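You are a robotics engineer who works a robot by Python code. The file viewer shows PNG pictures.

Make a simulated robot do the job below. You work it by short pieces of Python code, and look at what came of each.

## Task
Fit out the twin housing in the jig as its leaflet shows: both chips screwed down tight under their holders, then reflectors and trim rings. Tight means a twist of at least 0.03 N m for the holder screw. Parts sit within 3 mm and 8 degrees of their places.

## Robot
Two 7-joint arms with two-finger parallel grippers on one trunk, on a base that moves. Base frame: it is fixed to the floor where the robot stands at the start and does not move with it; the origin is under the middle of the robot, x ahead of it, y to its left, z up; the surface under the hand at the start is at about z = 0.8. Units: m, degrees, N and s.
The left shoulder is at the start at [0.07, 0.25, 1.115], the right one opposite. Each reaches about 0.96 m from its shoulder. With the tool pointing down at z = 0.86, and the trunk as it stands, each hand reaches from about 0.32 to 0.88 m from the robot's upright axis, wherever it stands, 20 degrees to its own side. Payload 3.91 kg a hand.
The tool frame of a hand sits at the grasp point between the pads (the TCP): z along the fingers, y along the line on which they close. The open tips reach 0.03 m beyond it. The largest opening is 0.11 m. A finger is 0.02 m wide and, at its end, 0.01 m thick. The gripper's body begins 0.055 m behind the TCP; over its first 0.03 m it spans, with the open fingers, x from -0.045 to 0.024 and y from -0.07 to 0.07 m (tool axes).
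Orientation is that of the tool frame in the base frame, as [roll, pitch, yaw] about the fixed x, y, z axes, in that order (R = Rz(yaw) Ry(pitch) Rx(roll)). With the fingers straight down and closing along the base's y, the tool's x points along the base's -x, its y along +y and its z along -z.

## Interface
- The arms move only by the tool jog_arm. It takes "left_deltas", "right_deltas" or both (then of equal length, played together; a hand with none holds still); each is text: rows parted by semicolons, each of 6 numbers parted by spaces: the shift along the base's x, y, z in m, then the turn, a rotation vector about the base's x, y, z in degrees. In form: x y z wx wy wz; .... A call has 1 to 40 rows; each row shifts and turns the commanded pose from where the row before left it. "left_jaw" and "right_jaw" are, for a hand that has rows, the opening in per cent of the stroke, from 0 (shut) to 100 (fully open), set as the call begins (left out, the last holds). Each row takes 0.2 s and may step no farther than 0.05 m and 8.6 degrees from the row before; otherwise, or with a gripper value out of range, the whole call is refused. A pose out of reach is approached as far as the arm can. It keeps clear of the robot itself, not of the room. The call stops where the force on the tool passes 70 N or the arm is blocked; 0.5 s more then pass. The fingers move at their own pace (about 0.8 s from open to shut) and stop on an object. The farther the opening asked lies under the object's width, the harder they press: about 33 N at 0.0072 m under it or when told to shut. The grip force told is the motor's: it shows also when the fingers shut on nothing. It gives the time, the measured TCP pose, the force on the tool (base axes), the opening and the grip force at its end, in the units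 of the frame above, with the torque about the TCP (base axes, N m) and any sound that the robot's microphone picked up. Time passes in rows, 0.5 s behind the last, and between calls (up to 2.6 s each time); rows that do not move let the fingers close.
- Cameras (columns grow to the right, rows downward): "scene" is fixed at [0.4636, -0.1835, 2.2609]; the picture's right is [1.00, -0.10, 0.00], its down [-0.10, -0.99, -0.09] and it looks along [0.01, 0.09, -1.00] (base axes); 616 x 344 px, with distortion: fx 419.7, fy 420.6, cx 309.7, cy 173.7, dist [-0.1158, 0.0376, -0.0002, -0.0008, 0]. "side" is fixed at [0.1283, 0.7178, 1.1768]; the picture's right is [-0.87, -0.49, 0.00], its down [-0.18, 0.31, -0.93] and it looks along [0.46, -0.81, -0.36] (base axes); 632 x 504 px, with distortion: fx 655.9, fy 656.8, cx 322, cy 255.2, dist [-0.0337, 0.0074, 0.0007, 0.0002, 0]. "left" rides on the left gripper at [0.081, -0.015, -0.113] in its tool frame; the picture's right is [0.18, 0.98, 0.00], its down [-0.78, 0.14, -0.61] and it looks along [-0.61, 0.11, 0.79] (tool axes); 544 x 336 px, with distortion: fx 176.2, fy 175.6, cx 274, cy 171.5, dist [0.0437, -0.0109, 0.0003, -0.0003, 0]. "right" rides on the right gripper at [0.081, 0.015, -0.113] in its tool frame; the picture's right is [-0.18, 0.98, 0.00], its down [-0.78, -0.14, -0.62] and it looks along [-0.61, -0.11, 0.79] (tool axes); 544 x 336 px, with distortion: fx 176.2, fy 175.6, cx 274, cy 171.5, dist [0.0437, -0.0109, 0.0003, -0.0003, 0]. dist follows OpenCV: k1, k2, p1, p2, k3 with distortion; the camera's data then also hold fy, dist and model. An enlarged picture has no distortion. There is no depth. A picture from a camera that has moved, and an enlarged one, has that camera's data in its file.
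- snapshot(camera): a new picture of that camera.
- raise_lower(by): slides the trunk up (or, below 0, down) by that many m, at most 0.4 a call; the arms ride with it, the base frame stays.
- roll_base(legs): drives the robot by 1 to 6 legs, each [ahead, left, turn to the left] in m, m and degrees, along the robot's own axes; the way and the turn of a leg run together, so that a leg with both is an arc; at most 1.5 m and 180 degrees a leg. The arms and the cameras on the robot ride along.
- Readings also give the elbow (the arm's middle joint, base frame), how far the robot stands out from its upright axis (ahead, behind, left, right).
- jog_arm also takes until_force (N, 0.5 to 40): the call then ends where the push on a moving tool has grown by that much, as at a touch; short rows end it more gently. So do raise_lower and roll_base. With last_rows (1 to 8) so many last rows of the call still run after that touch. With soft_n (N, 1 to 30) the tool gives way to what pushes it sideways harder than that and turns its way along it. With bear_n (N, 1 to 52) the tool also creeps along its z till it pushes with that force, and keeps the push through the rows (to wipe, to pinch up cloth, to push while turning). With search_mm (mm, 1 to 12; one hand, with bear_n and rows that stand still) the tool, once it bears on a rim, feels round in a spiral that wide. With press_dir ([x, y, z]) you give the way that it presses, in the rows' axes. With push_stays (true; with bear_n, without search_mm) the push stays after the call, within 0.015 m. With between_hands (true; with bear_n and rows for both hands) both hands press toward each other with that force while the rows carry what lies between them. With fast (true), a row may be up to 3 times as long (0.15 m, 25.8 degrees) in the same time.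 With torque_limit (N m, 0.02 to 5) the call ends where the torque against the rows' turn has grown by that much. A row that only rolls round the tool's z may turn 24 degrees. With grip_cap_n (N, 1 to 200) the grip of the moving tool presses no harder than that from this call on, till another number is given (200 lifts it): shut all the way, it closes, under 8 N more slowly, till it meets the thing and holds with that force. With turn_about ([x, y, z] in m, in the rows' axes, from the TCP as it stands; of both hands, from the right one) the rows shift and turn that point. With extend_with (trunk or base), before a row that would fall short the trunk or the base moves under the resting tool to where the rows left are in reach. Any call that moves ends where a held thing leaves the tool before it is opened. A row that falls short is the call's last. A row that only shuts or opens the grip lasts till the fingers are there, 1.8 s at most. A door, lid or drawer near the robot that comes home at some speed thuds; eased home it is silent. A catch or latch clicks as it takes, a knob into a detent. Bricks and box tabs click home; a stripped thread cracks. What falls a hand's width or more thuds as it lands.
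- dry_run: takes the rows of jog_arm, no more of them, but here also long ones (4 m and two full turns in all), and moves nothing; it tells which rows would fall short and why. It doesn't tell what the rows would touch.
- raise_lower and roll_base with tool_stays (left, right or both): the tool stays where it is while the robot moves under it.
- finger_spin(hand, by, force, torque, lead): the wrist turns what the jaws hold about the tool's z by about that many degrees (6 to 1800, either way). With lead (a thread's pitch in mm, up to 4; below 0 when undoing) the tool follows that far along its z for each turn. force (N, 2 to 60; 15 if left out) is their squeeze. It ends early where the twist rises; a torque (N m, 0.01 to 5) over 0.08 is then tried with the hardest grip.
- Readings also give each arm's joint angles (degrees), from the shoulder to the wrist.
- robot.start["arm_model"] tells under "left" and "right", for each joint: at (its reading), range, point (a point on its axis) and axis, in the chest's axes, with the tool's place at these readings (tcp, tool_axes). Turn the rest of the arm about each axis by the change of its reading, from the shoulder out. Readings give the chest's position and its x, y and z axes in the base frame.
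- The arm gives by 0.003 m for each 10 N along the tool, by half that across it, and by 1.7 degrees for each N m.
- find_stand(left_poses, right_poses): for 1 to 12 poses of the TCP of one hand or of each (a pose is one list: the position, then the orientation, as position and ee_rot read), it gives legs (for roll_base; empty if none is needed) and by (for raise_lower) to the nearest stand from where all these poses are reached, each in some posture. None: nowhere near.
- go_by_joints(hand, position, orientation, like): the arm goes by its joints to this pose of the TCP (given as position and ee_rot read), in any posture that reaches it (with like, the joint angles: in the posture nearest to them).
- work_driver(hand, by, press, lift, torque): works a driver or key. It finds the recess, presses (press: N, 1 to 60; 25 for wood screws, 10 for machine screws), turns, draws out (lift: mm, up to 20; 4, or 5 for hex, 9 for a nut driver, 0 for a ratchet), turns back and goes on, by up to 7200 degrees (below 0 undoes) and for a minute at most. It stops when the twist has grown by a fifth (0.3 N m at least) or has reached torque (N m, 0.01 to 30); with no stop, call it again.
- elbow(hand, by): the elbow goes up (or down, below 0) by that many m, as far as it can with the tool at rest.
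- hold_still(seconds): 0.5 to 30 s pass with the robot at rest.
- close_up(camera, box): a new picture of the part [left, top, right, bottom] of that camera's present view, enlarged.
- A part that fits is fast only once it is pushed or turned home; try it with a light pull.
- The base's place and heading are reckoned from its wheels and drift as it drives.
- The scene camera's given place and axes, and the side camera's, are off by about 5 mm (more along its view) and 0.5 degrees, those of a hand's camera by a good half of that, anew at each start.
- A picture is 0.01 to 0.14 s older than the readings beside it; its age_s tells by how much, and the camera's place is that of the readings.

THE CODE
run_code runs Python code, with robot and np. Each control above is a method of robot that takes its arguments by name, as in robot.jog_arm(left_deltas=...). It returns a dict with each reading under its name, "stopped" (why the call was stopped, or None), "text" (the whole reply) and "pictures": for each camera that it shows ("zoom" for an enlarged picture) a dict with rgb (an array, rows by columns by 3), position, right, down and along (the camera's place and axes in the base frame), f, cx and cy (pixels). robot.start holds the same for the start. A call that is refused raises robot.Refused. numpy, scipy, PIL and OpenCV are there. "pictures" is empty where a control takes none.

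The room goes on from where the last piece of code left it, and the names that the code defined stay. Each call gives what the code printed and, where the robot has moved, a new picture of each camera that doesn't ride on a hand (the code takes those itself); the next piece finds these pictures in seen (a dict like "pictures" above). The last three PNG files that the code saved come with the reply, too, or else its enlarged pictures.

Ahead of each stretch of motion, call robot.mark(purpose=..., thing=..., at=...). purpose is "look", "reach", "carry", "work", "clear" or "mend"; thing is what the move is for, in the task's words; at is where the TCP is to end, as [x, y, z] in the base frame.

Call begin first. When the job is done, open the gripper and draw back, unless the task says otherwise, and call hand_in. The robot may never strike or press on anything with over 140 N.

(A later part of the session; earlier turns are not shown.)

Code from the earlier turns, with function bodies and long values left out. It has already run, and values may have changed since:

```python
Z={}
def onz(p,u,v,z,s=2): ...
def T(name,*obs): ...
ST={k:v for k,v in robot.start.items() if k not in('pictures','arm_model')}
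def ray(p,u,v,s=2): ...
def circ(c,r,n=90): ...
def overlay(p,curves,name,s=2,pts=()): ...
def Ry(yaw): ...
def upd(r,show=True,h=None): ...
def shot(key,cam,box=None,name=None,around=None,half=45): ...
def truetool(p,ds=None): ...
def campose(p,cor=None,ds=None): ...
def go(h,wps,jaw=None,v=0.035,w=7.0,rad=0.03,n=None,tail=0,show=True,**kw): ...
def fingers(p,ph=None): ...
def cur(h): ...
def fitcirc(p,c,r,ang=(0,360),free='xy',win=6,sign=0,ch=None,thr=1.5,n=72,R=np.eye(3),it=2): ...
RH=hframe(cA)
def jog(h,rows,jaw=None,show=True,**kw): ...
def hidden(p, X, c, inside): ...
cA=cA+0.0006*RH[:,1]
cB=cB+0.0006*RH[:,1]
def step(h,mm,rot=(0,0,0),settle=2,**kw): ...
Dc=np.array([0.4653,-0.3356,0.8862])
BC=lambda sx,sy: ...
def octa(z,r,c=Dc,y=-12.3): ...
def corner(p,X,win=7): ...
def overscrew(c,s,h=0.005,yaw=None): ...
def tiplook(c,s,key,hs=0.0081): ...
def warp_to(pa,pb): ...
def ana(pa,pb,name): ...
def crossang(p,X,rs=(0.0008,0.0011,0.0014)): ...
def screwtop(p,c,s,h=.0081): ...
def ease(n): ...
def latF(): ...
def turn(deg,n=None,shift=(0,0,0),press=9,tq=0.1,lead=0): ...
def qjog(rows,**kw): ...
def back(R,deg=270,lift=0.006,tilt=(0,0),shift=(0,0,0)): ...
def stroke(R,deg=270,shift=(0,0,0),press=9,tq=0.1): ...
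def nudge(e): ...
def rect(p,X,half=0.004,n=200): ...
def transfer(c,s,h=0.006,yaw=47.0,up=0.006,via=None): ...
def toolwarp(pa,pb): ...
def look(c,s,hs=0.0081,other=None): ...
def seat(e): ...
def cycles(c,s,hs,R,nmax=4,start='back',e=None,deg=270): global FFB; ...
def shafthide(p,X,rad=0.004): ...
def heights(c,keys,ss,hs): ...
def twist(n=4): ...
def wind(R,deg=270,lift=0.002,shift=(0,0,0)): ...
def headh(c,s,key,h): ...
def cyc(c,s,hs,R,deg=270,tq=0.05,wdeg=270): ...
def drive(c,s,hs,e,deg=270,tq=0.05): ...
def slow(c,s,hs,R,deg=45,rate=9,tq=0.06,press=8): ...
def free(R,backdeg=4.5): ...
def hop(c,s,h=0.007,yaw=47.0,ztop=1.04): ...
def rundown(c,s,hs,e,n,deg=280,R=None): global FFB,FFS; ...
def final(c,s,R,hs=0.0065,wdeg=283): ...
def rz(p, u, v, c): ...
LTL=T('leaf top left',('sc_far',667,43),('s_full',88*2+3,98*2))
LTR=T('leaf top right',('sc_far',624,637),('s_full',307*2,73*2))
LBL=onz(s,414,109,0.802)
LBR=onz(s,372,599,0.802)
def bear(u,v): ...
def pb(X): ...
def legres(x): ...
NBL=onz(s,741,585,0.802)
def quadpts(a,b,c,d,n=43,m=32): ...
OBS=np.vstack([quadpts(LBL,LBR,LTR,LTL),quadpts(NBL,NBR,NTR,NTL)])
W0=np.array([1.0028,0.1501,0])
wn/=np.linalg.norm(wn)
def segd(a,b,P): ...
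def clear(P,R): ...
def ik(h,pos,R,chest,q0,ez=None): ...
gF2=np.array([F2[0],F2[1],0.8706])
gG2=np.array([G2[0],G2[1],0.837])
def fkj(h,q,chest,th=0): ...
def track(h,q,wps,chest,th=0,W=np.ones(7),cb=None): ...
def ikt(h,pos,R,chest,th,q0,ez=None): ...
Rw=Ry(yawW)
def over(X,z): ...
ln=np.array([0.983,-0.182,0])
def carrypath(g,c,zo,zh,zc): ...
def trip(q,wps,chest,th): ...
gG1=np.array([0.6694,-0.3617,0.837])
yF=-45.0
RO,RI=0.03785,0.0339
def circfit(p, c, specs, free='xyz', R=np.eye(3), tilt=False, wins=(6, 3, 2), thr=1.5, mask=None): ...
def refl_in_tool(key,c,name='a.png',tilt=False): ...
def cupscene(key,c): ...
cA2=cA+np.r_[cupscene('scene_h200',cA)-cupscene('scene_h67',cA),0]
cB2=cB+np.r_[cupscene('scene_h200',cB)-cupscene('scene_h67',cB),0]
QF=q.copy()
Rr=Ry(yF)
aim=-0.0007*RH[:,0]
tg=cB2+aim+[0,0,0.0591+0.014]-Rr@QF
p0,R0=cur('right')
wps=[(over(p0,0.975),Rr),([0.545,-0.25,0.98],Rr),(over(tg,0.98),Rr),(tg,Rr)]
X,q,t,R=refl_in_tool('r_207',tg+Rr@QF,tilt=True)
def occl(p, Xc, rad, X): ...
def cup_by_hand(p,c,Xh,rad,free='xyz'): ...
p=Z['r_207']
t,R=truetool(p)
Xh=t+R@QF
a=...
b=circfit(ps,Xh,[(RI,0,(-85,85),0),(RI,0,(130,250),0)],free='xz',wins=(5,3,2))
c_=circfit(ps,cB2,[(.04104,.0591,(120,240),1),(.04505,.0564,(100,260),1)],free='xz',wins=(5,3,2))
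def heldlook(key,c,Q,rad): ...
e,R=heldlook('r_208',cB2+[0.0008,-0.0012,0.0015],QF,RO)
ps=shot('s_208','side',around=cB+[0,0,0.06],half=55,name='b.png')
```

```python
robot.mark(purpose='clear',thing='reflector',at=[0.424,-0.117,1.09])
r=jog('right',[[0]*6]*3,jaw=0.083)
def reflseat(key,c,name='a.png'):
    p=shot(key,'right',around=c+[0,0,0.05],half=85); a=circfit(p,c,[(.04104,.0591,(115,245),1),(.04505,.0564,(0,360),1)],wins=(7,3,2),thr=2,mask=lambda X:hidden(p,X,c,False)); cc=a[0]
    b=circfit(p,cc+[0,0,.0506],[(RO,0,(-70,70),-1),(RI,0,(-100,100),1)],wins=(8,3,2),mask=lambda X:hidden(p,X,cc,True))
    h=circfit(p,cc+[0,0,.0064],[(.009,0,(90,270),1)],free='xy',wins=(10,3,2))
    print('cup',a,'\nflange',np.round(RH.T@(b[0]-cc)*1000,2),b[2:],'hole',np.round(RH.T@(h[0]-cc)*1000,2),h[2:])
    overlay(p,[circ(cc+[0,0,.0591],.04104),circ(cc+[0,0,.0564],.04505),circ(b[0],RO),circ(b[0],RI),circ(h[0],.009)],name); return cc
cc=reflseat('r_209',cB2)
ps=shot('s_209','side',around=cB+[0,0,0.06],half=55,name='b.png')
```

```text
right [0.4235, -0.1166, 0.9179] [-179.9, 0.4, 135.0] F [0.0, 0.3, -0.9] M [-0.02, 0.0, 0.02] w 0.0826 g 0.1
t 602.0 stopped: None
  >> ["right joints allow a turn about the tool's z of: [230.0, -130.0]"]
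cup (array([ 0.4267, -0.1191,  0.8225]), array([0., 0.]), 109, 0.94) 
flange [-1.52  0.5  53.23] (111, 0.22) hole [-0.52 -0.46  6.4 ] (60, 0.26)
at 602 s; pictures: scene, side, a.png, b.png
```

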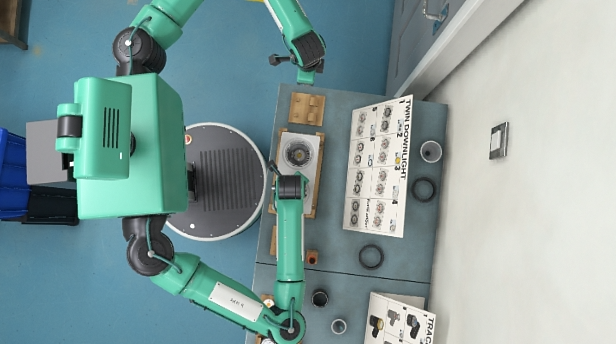

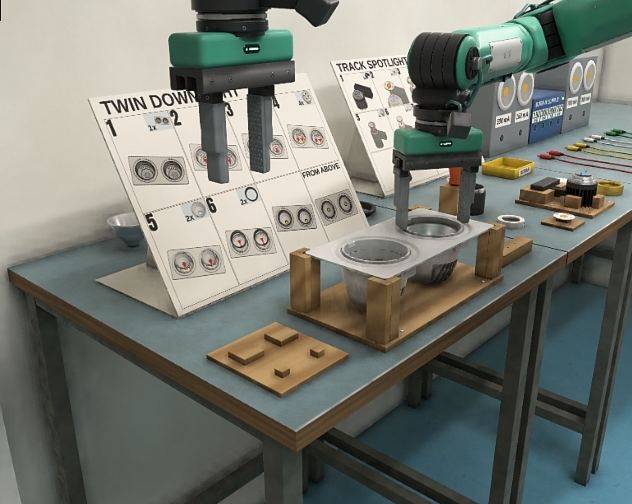

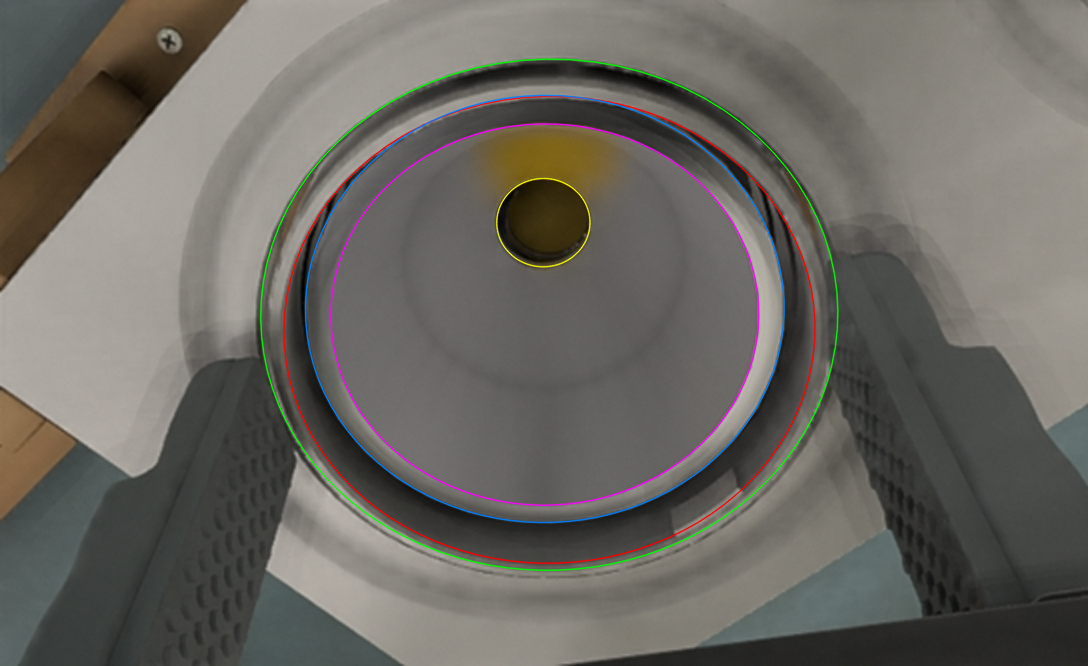

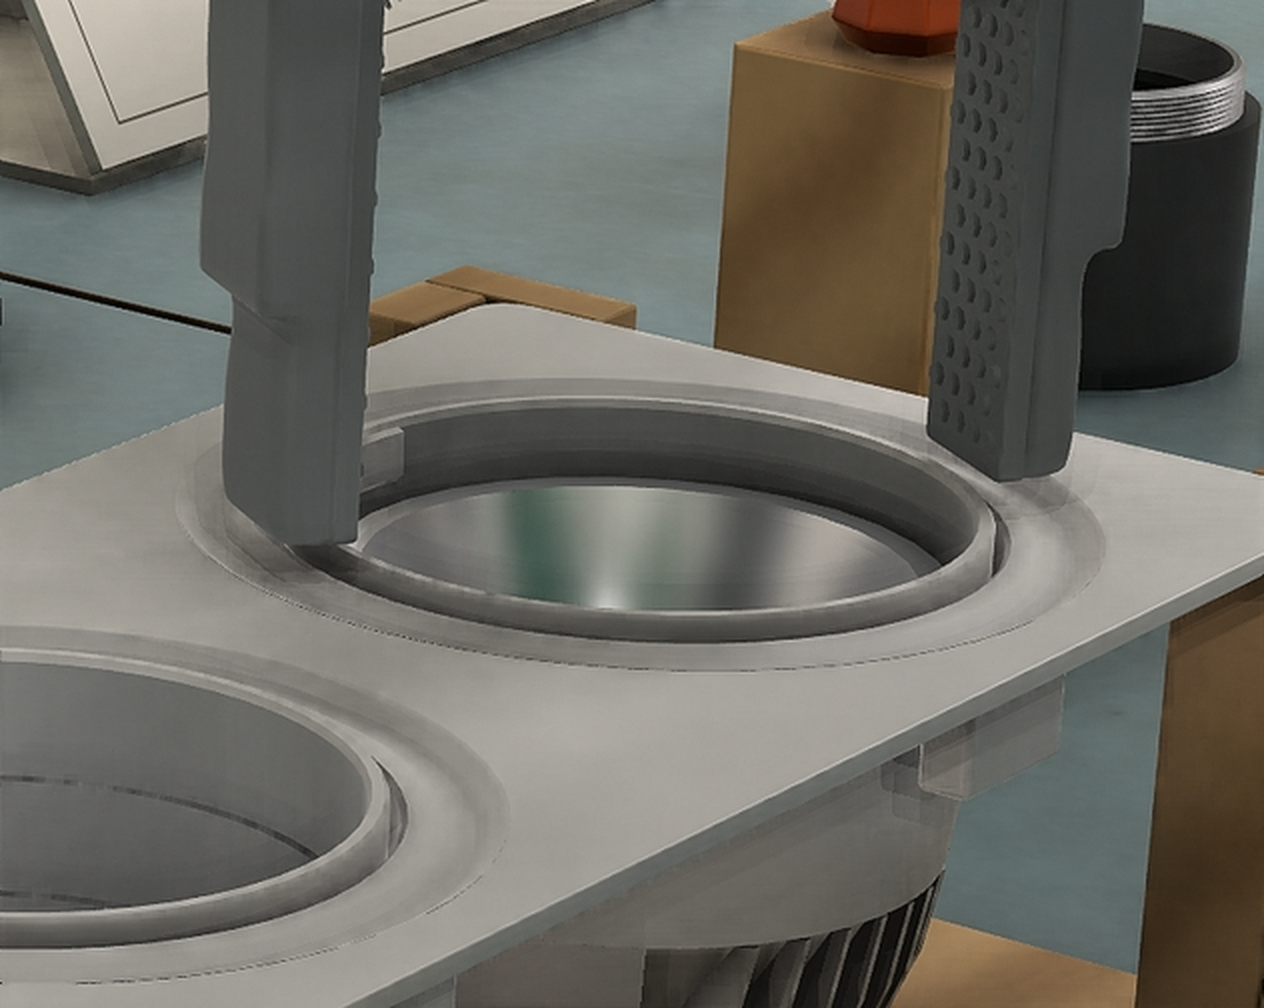

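```python
q0=np.array(ST['right_joint angles']); print(q0,ST['right_elbow'],ST['chest position'],ST['trunk travel left (down, up)'])
Wt=np.array([1,1,1,1,1,1,1.])
for th,dx,cz in((25,0.15,1.44),(25,0.15,1.40),(25,0.17,1.44),(30,0.15,1.44),(30,0.15,1.47)):
    ch=np.array([dx+0.003,0,cz]); P,R,J=fkj('right',q0,ch,th)
    q1,m=trip(q0,[(over(gF2,1.17)-ln*0.2,Rw),(over(gF2,1.17),Rw)],ch,th); e1=fkj('right',q1,ch,th)[0][3]
    q2,m2=trip(q1,[(gF2,Rw)],ch,th); e2=fkj('right',q2,ch,th)[0][3]
    q3,m3=trip(q2,carrypath(gF2,cA,1.17,0.985,0.915),ch,th)
    q4,m4=trip(q3,carrypath(gG2,cA,1.13,0.96,0.915)[::-1][1:]+[(gG2,Rw)],ch,th); e4=fkj('right',q4,ch,th)[0][3]
    print(th,dx,cz,'tcp',P[7].round(3),'| over',e1.round(2),'F2',e2.round(2),'clear %.0f'%(m2['fore']*1000),'lim %.0f j%d'%(m3['lim'],m3['j']),'G2',e4.round(2),'clear %.0f'%(m4['fore']*1000),q2.round())
```

```text
[  66.8   38.4  -88.8  123.6 -112.9   89.3  -49.8] [0.3709, -0.4833, 1.1213] [0.0044, -0.0, 1.2517] [-0.685, 0.255]
25 0.15 1.44 tcp [0.581 0.071 1.11 ] | over [ 0.69 -0.32  1.38] F2 [ 0.67 -0.23  1.24] clear 37 lim 14 j4 G2 [ 0.65 -0.33  1.25] clear 22 [  57.   29.  -87.   46. -103.   61. -123.]
25 0.15 1.4 tcp [0.581 0.071 1.07 ] | over [ 0.7  -0.32  1.36] F2 [ 0.67 -0.26  1.22] clear 34 lim 10 j4 G2 [ 0.65 -0.35  1.24] clear 19 [  59.   33.  -86.   54. -104.   64. -120.]
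25 0.17 1.44 tcp [0.601 0.071 1.11 ] | over [ 0.71 -0.33  1.38] F2 [ 0.68 -0.25  1.25] clear 43 lim 12 j4 G2 [ 0.67 -0.34  1.26] clear 28 [  56.   32.  -88.   53. -105.   61. -119.]
30 0.15 1.44 tcp [0.573 0.108 1.11 ] | over [ 0.7  -0.33  1.38] F2 [ 0.68 -0.24  1.25] clear 44 lim 11 j4 G2 [ 0.67 -0.33  1.27] clear 29 [  55.   37.  -87.   53. -102.   59. -120.]
30 0.15 1.47 tcp [0.573 0.108 1.14 ] | over [ 0.7  -0.33  1.41] F2 [ 0.68 -0.22  1.27] clear 45 lim 15 j4 G2 [ 0.66 -0.31  1.28] clear 30 [  53.   34.  -87.   47. -101.   57. -123.]
at 602 s; pictures: none, as the robot has not moved
```

```python
robot.mark(purpose='clear',thing='reflector',at=[0.424,-0.117,1.117])
upd(robot.raise_lower(by=0.2))
robot.mark(purpose='reach',thing='reflector',at=[float(x) for x in gF2])
r=upd(robot.roll_base(legs=[[0.148,-0.025,30]])); print(r['text'])
pc=shot('scene_h210','scene',around=(cA+cB)/2,half=66,name='a.png')
p=shot('r_210','right',name='b.png')
```

```text
left [0.5006, 0.2233, 1.2514] [-179.6, -0.4, 167.7] F [-0.1, -1.0, 0.1] M [0.05, 0.0, 0.01] w 0.0422 g 0.0
right [0.4237, -0.1165, 1.1171] [-179.9, 0.3, 135.1] F [-0.2, -0.2, 0.6] M [-0.01, 0.0, -0.01] w 0.0826 g 0.1
t 604.8 stopped: None
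left [0.4819, 0.4544, 1.2512] [-179.7, -0.3, -162.9] F [-0.2, 0.5, 0.3] M [0.0, 0.01, 0.01] w 0.0422 g 0.1
right [0.5805, 0.1216, 1.1177] [-179.8, 0.0, 164.2] F [0.0, -1.4, 0.4] M [0.02, -0.01, 0.03] w 0.0826 g 0.1
t 607.3 stopped: None
time_s: 607.3
left_position: [0.4819, 0.4544, 1.2512]
left_ee_rot: [-179.7, -0.3, -162.9]
left_force: [-0.2, 0.5, 0.3]
left_moment: [0.0, 0.01, 0.01]
left_grip_width: 0.0422
left_grasp_force: 0.1
left_joint angles: [90.8, 52.2, -91.7, 118.7, -89.8, 88.7, -125.8]
left_elbow: [0.1719, 0.6583, 1.4485]
right_position: [0.5805, 0.1216, 1.1177]
right_ee_rot: [-179.8, 0.0, 164.2]
right_force: [0.0, -1.4, 0.4]
right_moment: [0.02, -0.01, 0.03]
right_grip_width: 0.0826
right_grasp_force: 0.1
right_joint angles: [67.2, 38.6, -88.7, 123.9, -112.1, 89.3, -49.8]
right_elbow: [0.7137, -0.2248, 1.3218]
trunk travel left (down, up): [-0.883, 0.057]
robot x, y, heading: [0.1537, 0.0134, 29.4]
stands out: [0.554, 0.29, 0.624, 0.552]
chest position: [0.1583, 0.0176, 1.4473]
chest axes: [[0.8722, 0.4892, -0.0037], [-0.4892, 0.8722, -0.0004], [0.003, 0.0022, 1.0]]
at 607 s; pictures: scene, side, a.png, b.png
```

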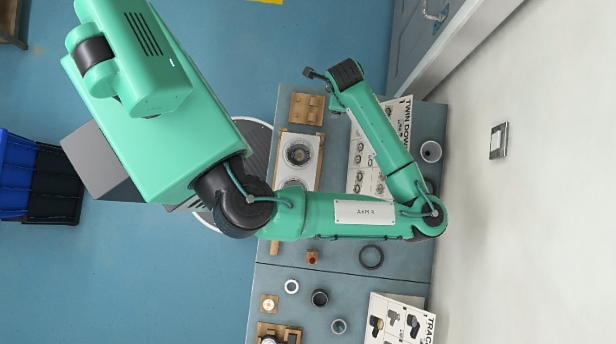

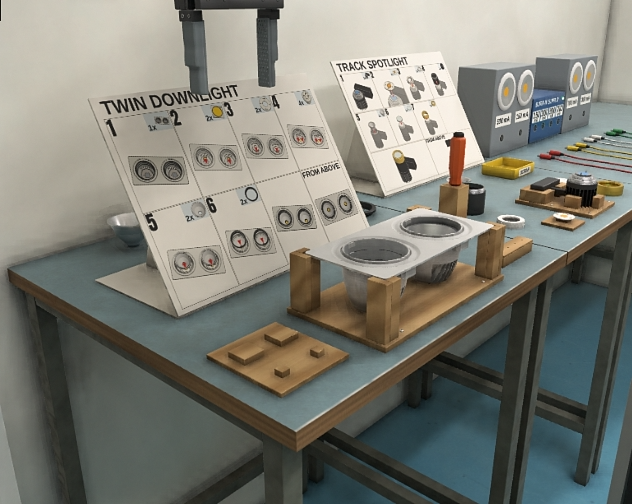

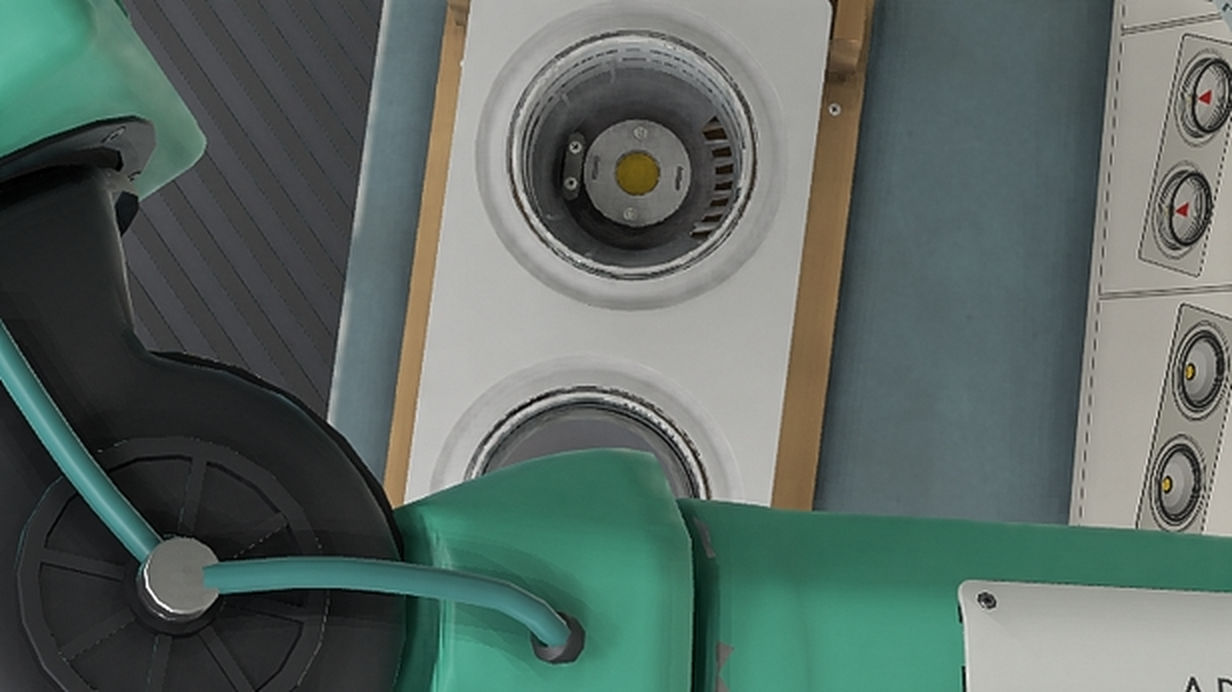

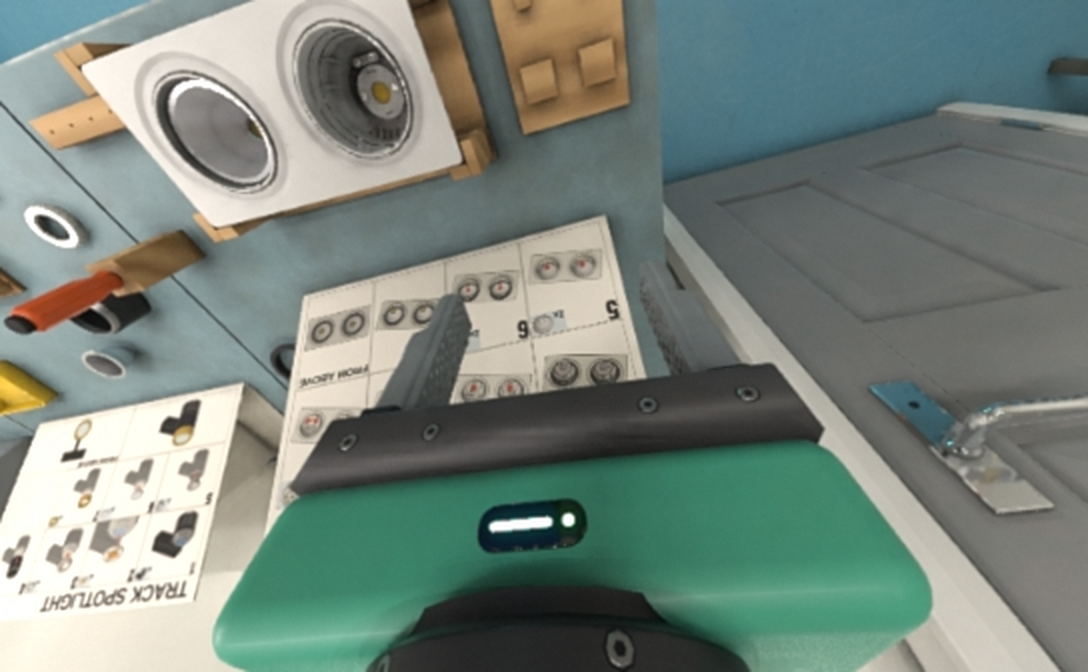

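```python
pl=shot('l_210','left',name='a.png')
sw=shot('sc_sw','scene',box=[470,112,530,168],name='b.png')
p=Z['r_210']
pts=[LBL,LBR,BC(-1,1),BC(1,1),np.array([Dc[0],Dc[1],.9712]),NBL]
overlay(p,[circ(cA2+[0,0,.0591],.04104),circ(cB2+[0,0,.0591],.04104)],'c.png',pts=pts)
def onwall(p,u,v,off=0):
    o,d=ray(p,u,v); k=((W0-o)@wn+off)/(d@wn); return o+k*d
for uv in((981,258),(1018,243),(1013,310),(979,319)): print(onwall(Z['sc_full'],*uv).round(3),onwall(Z['sc_full'],*uv,0.02).round(3))
```

```text
[ 0.969 -0.011  1.183] [ 0.991 -0.004  1.136]
[ 0.969 -0.014  1.29 ] [ 0.991 -0.006  1.247]
[ 0.952 -0.094  1.288] [ 0.973 -0.09   1.246]
[ 0.952 -0.093  1.191] [ 0.973 -0.089  1.144]
at 607 s; pictures: a.png, b.png, c.png
```

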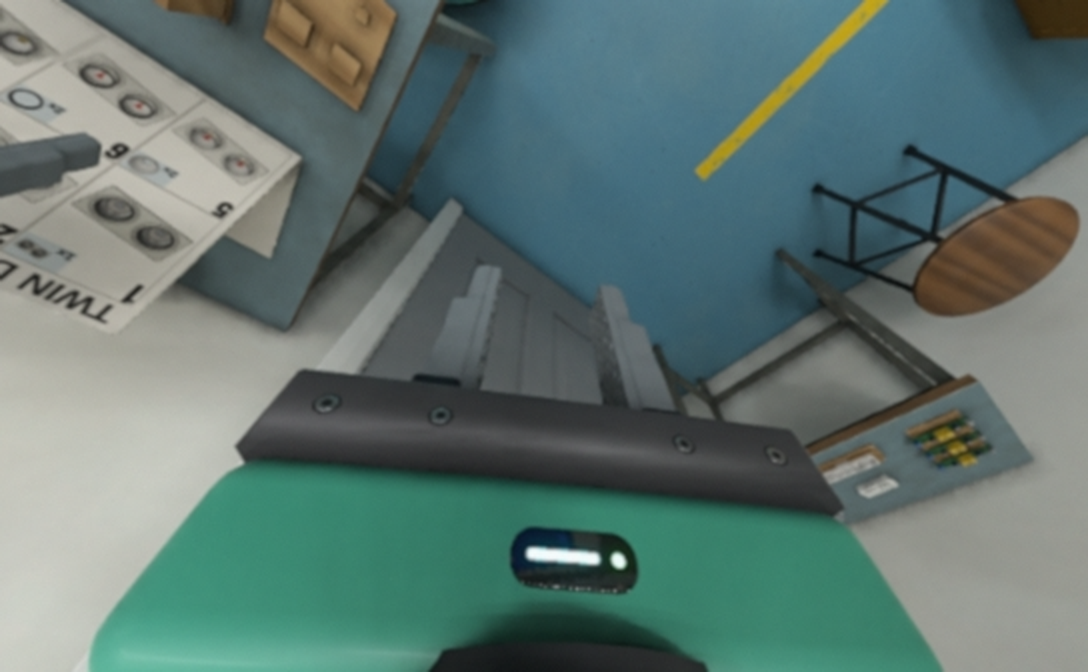

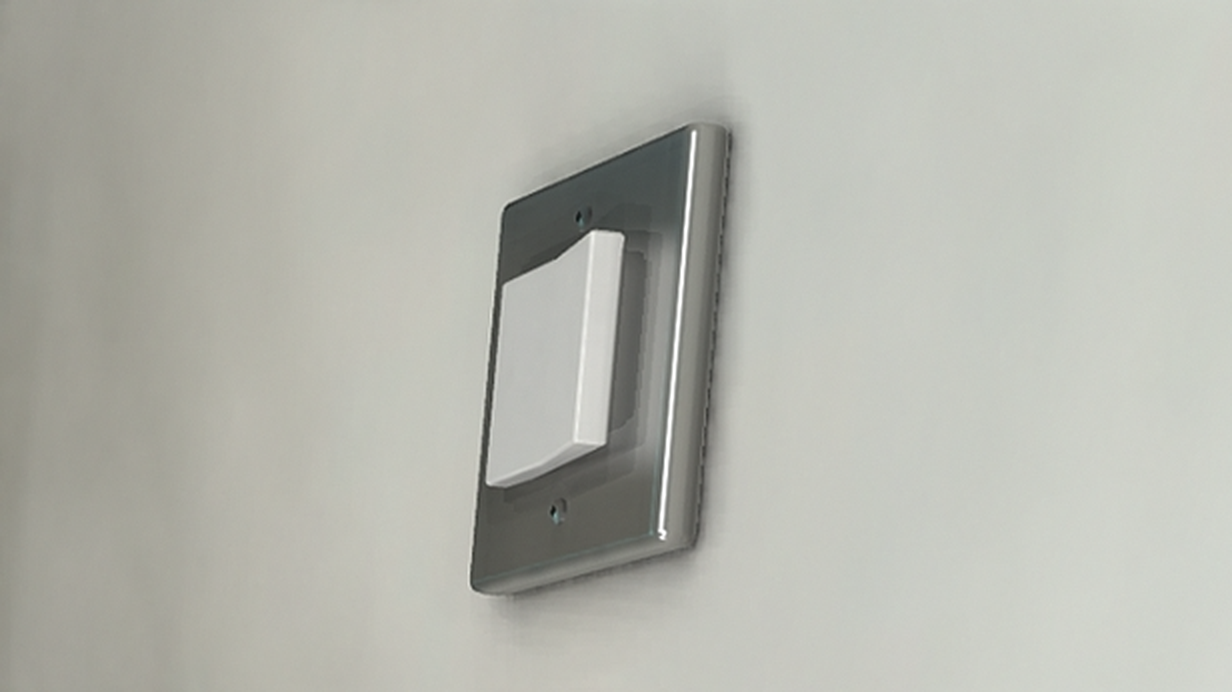

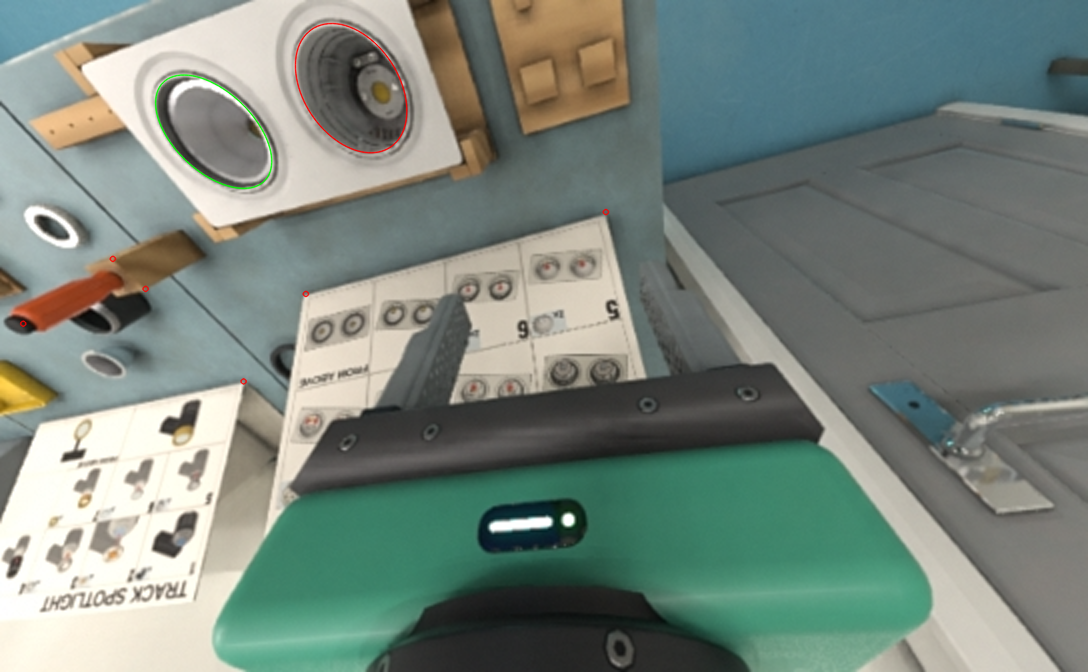

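```python
for uv in((420,795),(600,665),(890,462),(1040,355)): X=onz(Z['s_legs'],*uv,0); print('wall foot (side)',X.round(3),round((X-W0)@wn,3))
for k,uv in(('l_210',(412,203)),('l_210',(432,217)),('l_210',(463,213)),('l_210',(590,308)),('r_210',(668,184)),('r_210',(935,112)),('sc_full',(771,185)),('sc_full',(788,10))): X=onz(Z[k],*uv,0); print(k,X.round(3),round((X-W0)@wn,3))
X=T('table back-left',('sc_full',896,209),('l_210',286,329),('s_full',17,538)); print((X-W0)@wn)
# the wrist's bulk in an earlier side picture
ps=Z['s_66']; 
p=shot('l_wr','left',around=np.array(ST['right_position'])+[0,0,0.14],half=70,name='a.png')
p=shot('sc_wr','scene',around=np.array(ST['right_position'])+[0,0,0.17],half=50)
t,R=cur('right'); P,Rq,J=fkj('right',ST['right_joint angles'],np.array(ST['chest position']),29.4); print(P[3],P[5],P[7],t)
overlay(p,[circ(t+[0,0,0.19],0.05),circ(t+[0,0,0.19],0.06),[t+R@q for q in([-.045,-.07,-.055],[-.045,.07,-.055],[.024,.07,-.055],[.024,-.07,-.055],[-.045,-.07,-.055])],[P[3],P[5]]],'b.png')
```

```text
wall foot (side) [ 0.844 -0.676  0.   ] 0.014
wall foot (side) [ 0.778 -0.977  0.   ] 0.011
wall foot (side) [ 0.628 -1.621  0.   ] -0.004
wall foot (side) [ 0.524 -2.086  0.   ] -0.011
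l_210 [0.992 0.14  0.   ] -0.009
l_210 [1.007 0.219 0.   ] -0.01
l_210 [0.938 0.318 0.   ] -0.098
l_210 [1.072 0.961 0.   ] -0.098
r_210 [0.944 0.369 0.   ] -0.102
r_210 [1.095 1.09  0.   ] -0.102
sc_full [0.95  0.429 0.   ] -0.109
sc_full [1.06  0.941 0.   ] -0.106
table back-left [1.0011 0.1509 0.7975] [1.5 2.3 0.9]
-0.0018470204070098262
[ 0.7148 -0.2242  1.3235] [0.5774 0.1196 1.3109] [0.5785 0.1199 1.1209] [0.5807 0.1213 1.117 ]
at 607 s; pictures: a.png, b.png
```

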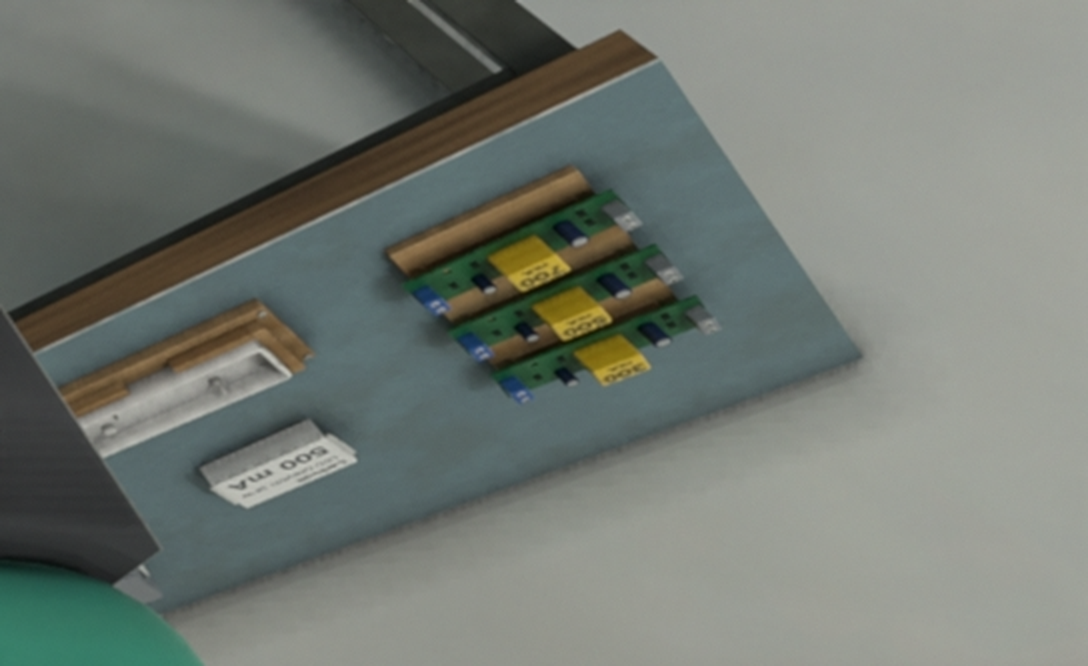

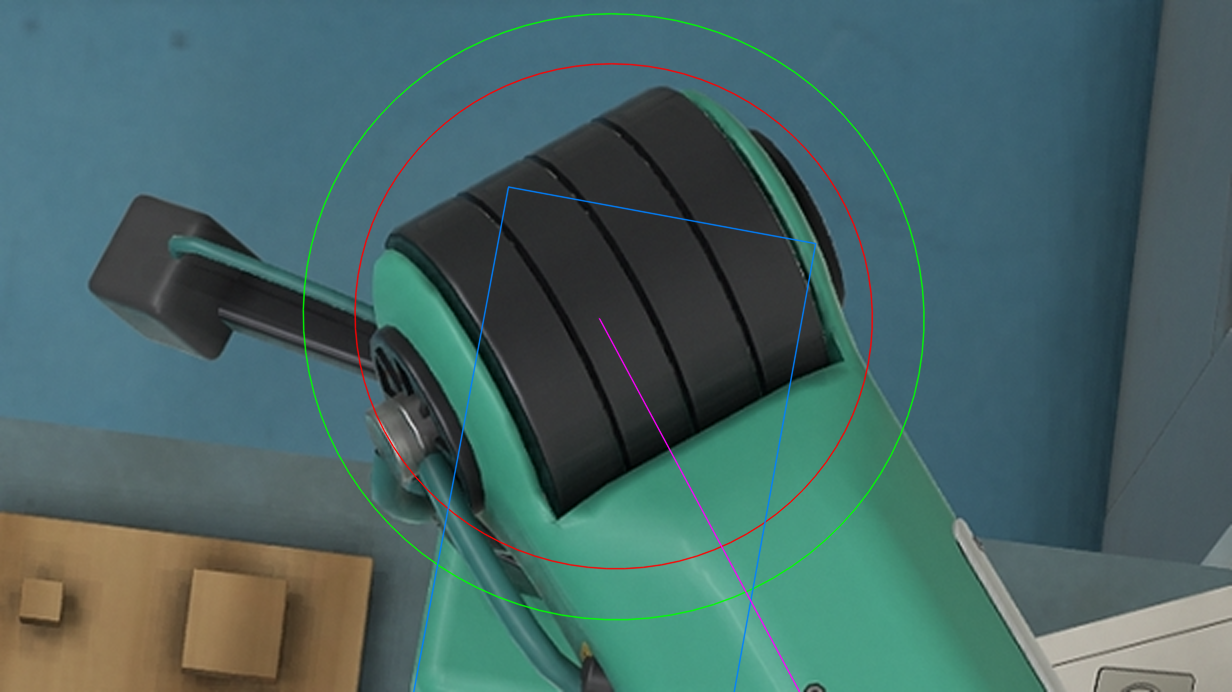

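```python
import inspect
print(cur('right'))
print(OBS if len(str(OBS))<3000 else str(OBS)[:3000])
print(gF2,gG2,gG1,Rw)
```

```text
(array([0.5807, 0.1213, 1.117 ]), array([[-0.9625,  0.2713,  0.0003],
       [ 0.2713,  0.9625, -0.0036],
       [-0.0012, -0.0033, -1.    ]]))
[[ 0.6552  0.1576  0.802 ]
 [ 0.6534  0.1478  0.802 ]
 [ 0.6516  0.138   0.802 ]
 ...
 [ 0.7165 -0.8986  1.064 ]
 [ 0.7144 -0.9084  1.064 ]
 [ 0.7123 -0.9182  1.064 ]]
[ 0.9075 -0.0207  0.8706] [ 0.8776 -0.1473  0.837 ] [ 0.6694 -0.3617  0.837 ] [[-0.9788  0.2047  0.    ]
 [ 0.2047  0.9788  0.    ]
 [ 0.      0.     -1.    ]]
at 607 s; pictures: none, as the robot has not moved
```

```python
print(wn,W0,ln,LTL,LTR)
p=shot('sc_n','scene',name='a.png'); p=shot('sd_n','side',name='b.png'); p=shot('r_n','right',name='c.png')
print({k:v for k,v in ST.items() if k not in('text','pictures')})
```

```text
[ 0.9788 -0.2047  0.    ] [1.0028 0.1501 0.    ] [ 0.983 -0.182  0.   ] [0.8038 0.1277 1.0645] [ 0.7276 -0.2837  1.0641]
{'stopped': None, 'time_s': 607.3, 'left_position': [0.4819, 0.4544, 1.2512], 'left_ee_rot': [-179.7, -0.3, -162.9], 'left_force': [-0.2, 0.5, 0.3], 'left_moment': [0.0, 0.01, 0.01], 'left_grip_width': 0.0422, 'left_grasp_force': 0.1, 'left_joint angles': [90.8, 52.2, -91.7, 118.7, -89.8, 88.7, -125.8], 'left_elbow': [0.1719, 0.6583, 1.4485], 'right_position': [0.5805, 0.1216, 1.1177], 'right_ee_rot': [-179.8, 0.0, 164.2], 'right_force': [0.0, -1.4, 0.4], 'right_moment': [0.02, -0.01, 0.03], 'right_grip_width': 0.0826, 'right_grasp_force': 0.1, 'right_joint angles': [67.2, 38.6, -88.7, 123.9, -112.1, 89.3, -49.8], 'right_elbow': [0.7137, -0.2248, 1.3218], 'trunk travel left (down, up)': [-0.883, 0.057], 'robot x, y, heading': [0.1537, 0.0134, 29.4], 'stands out': [0.554, 0.29, 0.624,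 0.552], 'chest position': [0.1583, 0.0176, 1.4473], 'chest axes': [[0.8722, 0.4892, -0.0037], [-0.4892, 0.8722, -0.0004], [0.003, 0.0022, 1.0]], "left joints allow a turn about the tool's z of": [40.0, -290.0], 'left_mean force': [0.05, 0.11, -0.01], 'right_mean force': [0.04, 0.03, -0.19], 'stopped in row 2 (left hand)': "the force on the tool changed by as much as was asked; the commanded pose now lies on the row's line, as far along as the tool got", "right joints allow a turn about the tool's z of": [230.0, -130.0], 'stopped in row 4 (left hand)': "the force on the tool changed by as much as was asked; the commanded pose now lies on the row's line, as far along as the tool got", 'stopped in row 10 (left hand)': "the force on the tool changed by as much as was asked; the commanded pose now lies on the row's line, as far along as the tool got", 'stopped in row 10 (right hand)': "the force on the tool changed by as much as was asked; the commanded pose now lies on the row's line, as far along as the tool got", 'stopped in row 4 (right hand)': 'the torque grew by the amount asked; the commanded pose is now the measured one', 'stopped in row 11 (right hand)': 'the torque grew by the amount asked; the commanded pose is now the measured one', 'stopped in row 12 (right hand)': "the force on the tool changed by as much as was asked; the commanded pose now lies on the row's line, as far along as the tool got", 'turned': 81.0, 'stopped in row 5 (right hand)': 'the torque grew by the amount asked; the commanded pose is now the measured one', 'stopped in row 9 (right hand)': 'the torque grew by the amount asked; the commanded pose is now the measured one'}
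at 607 s; pictures: a.png, b.png, c.png
```

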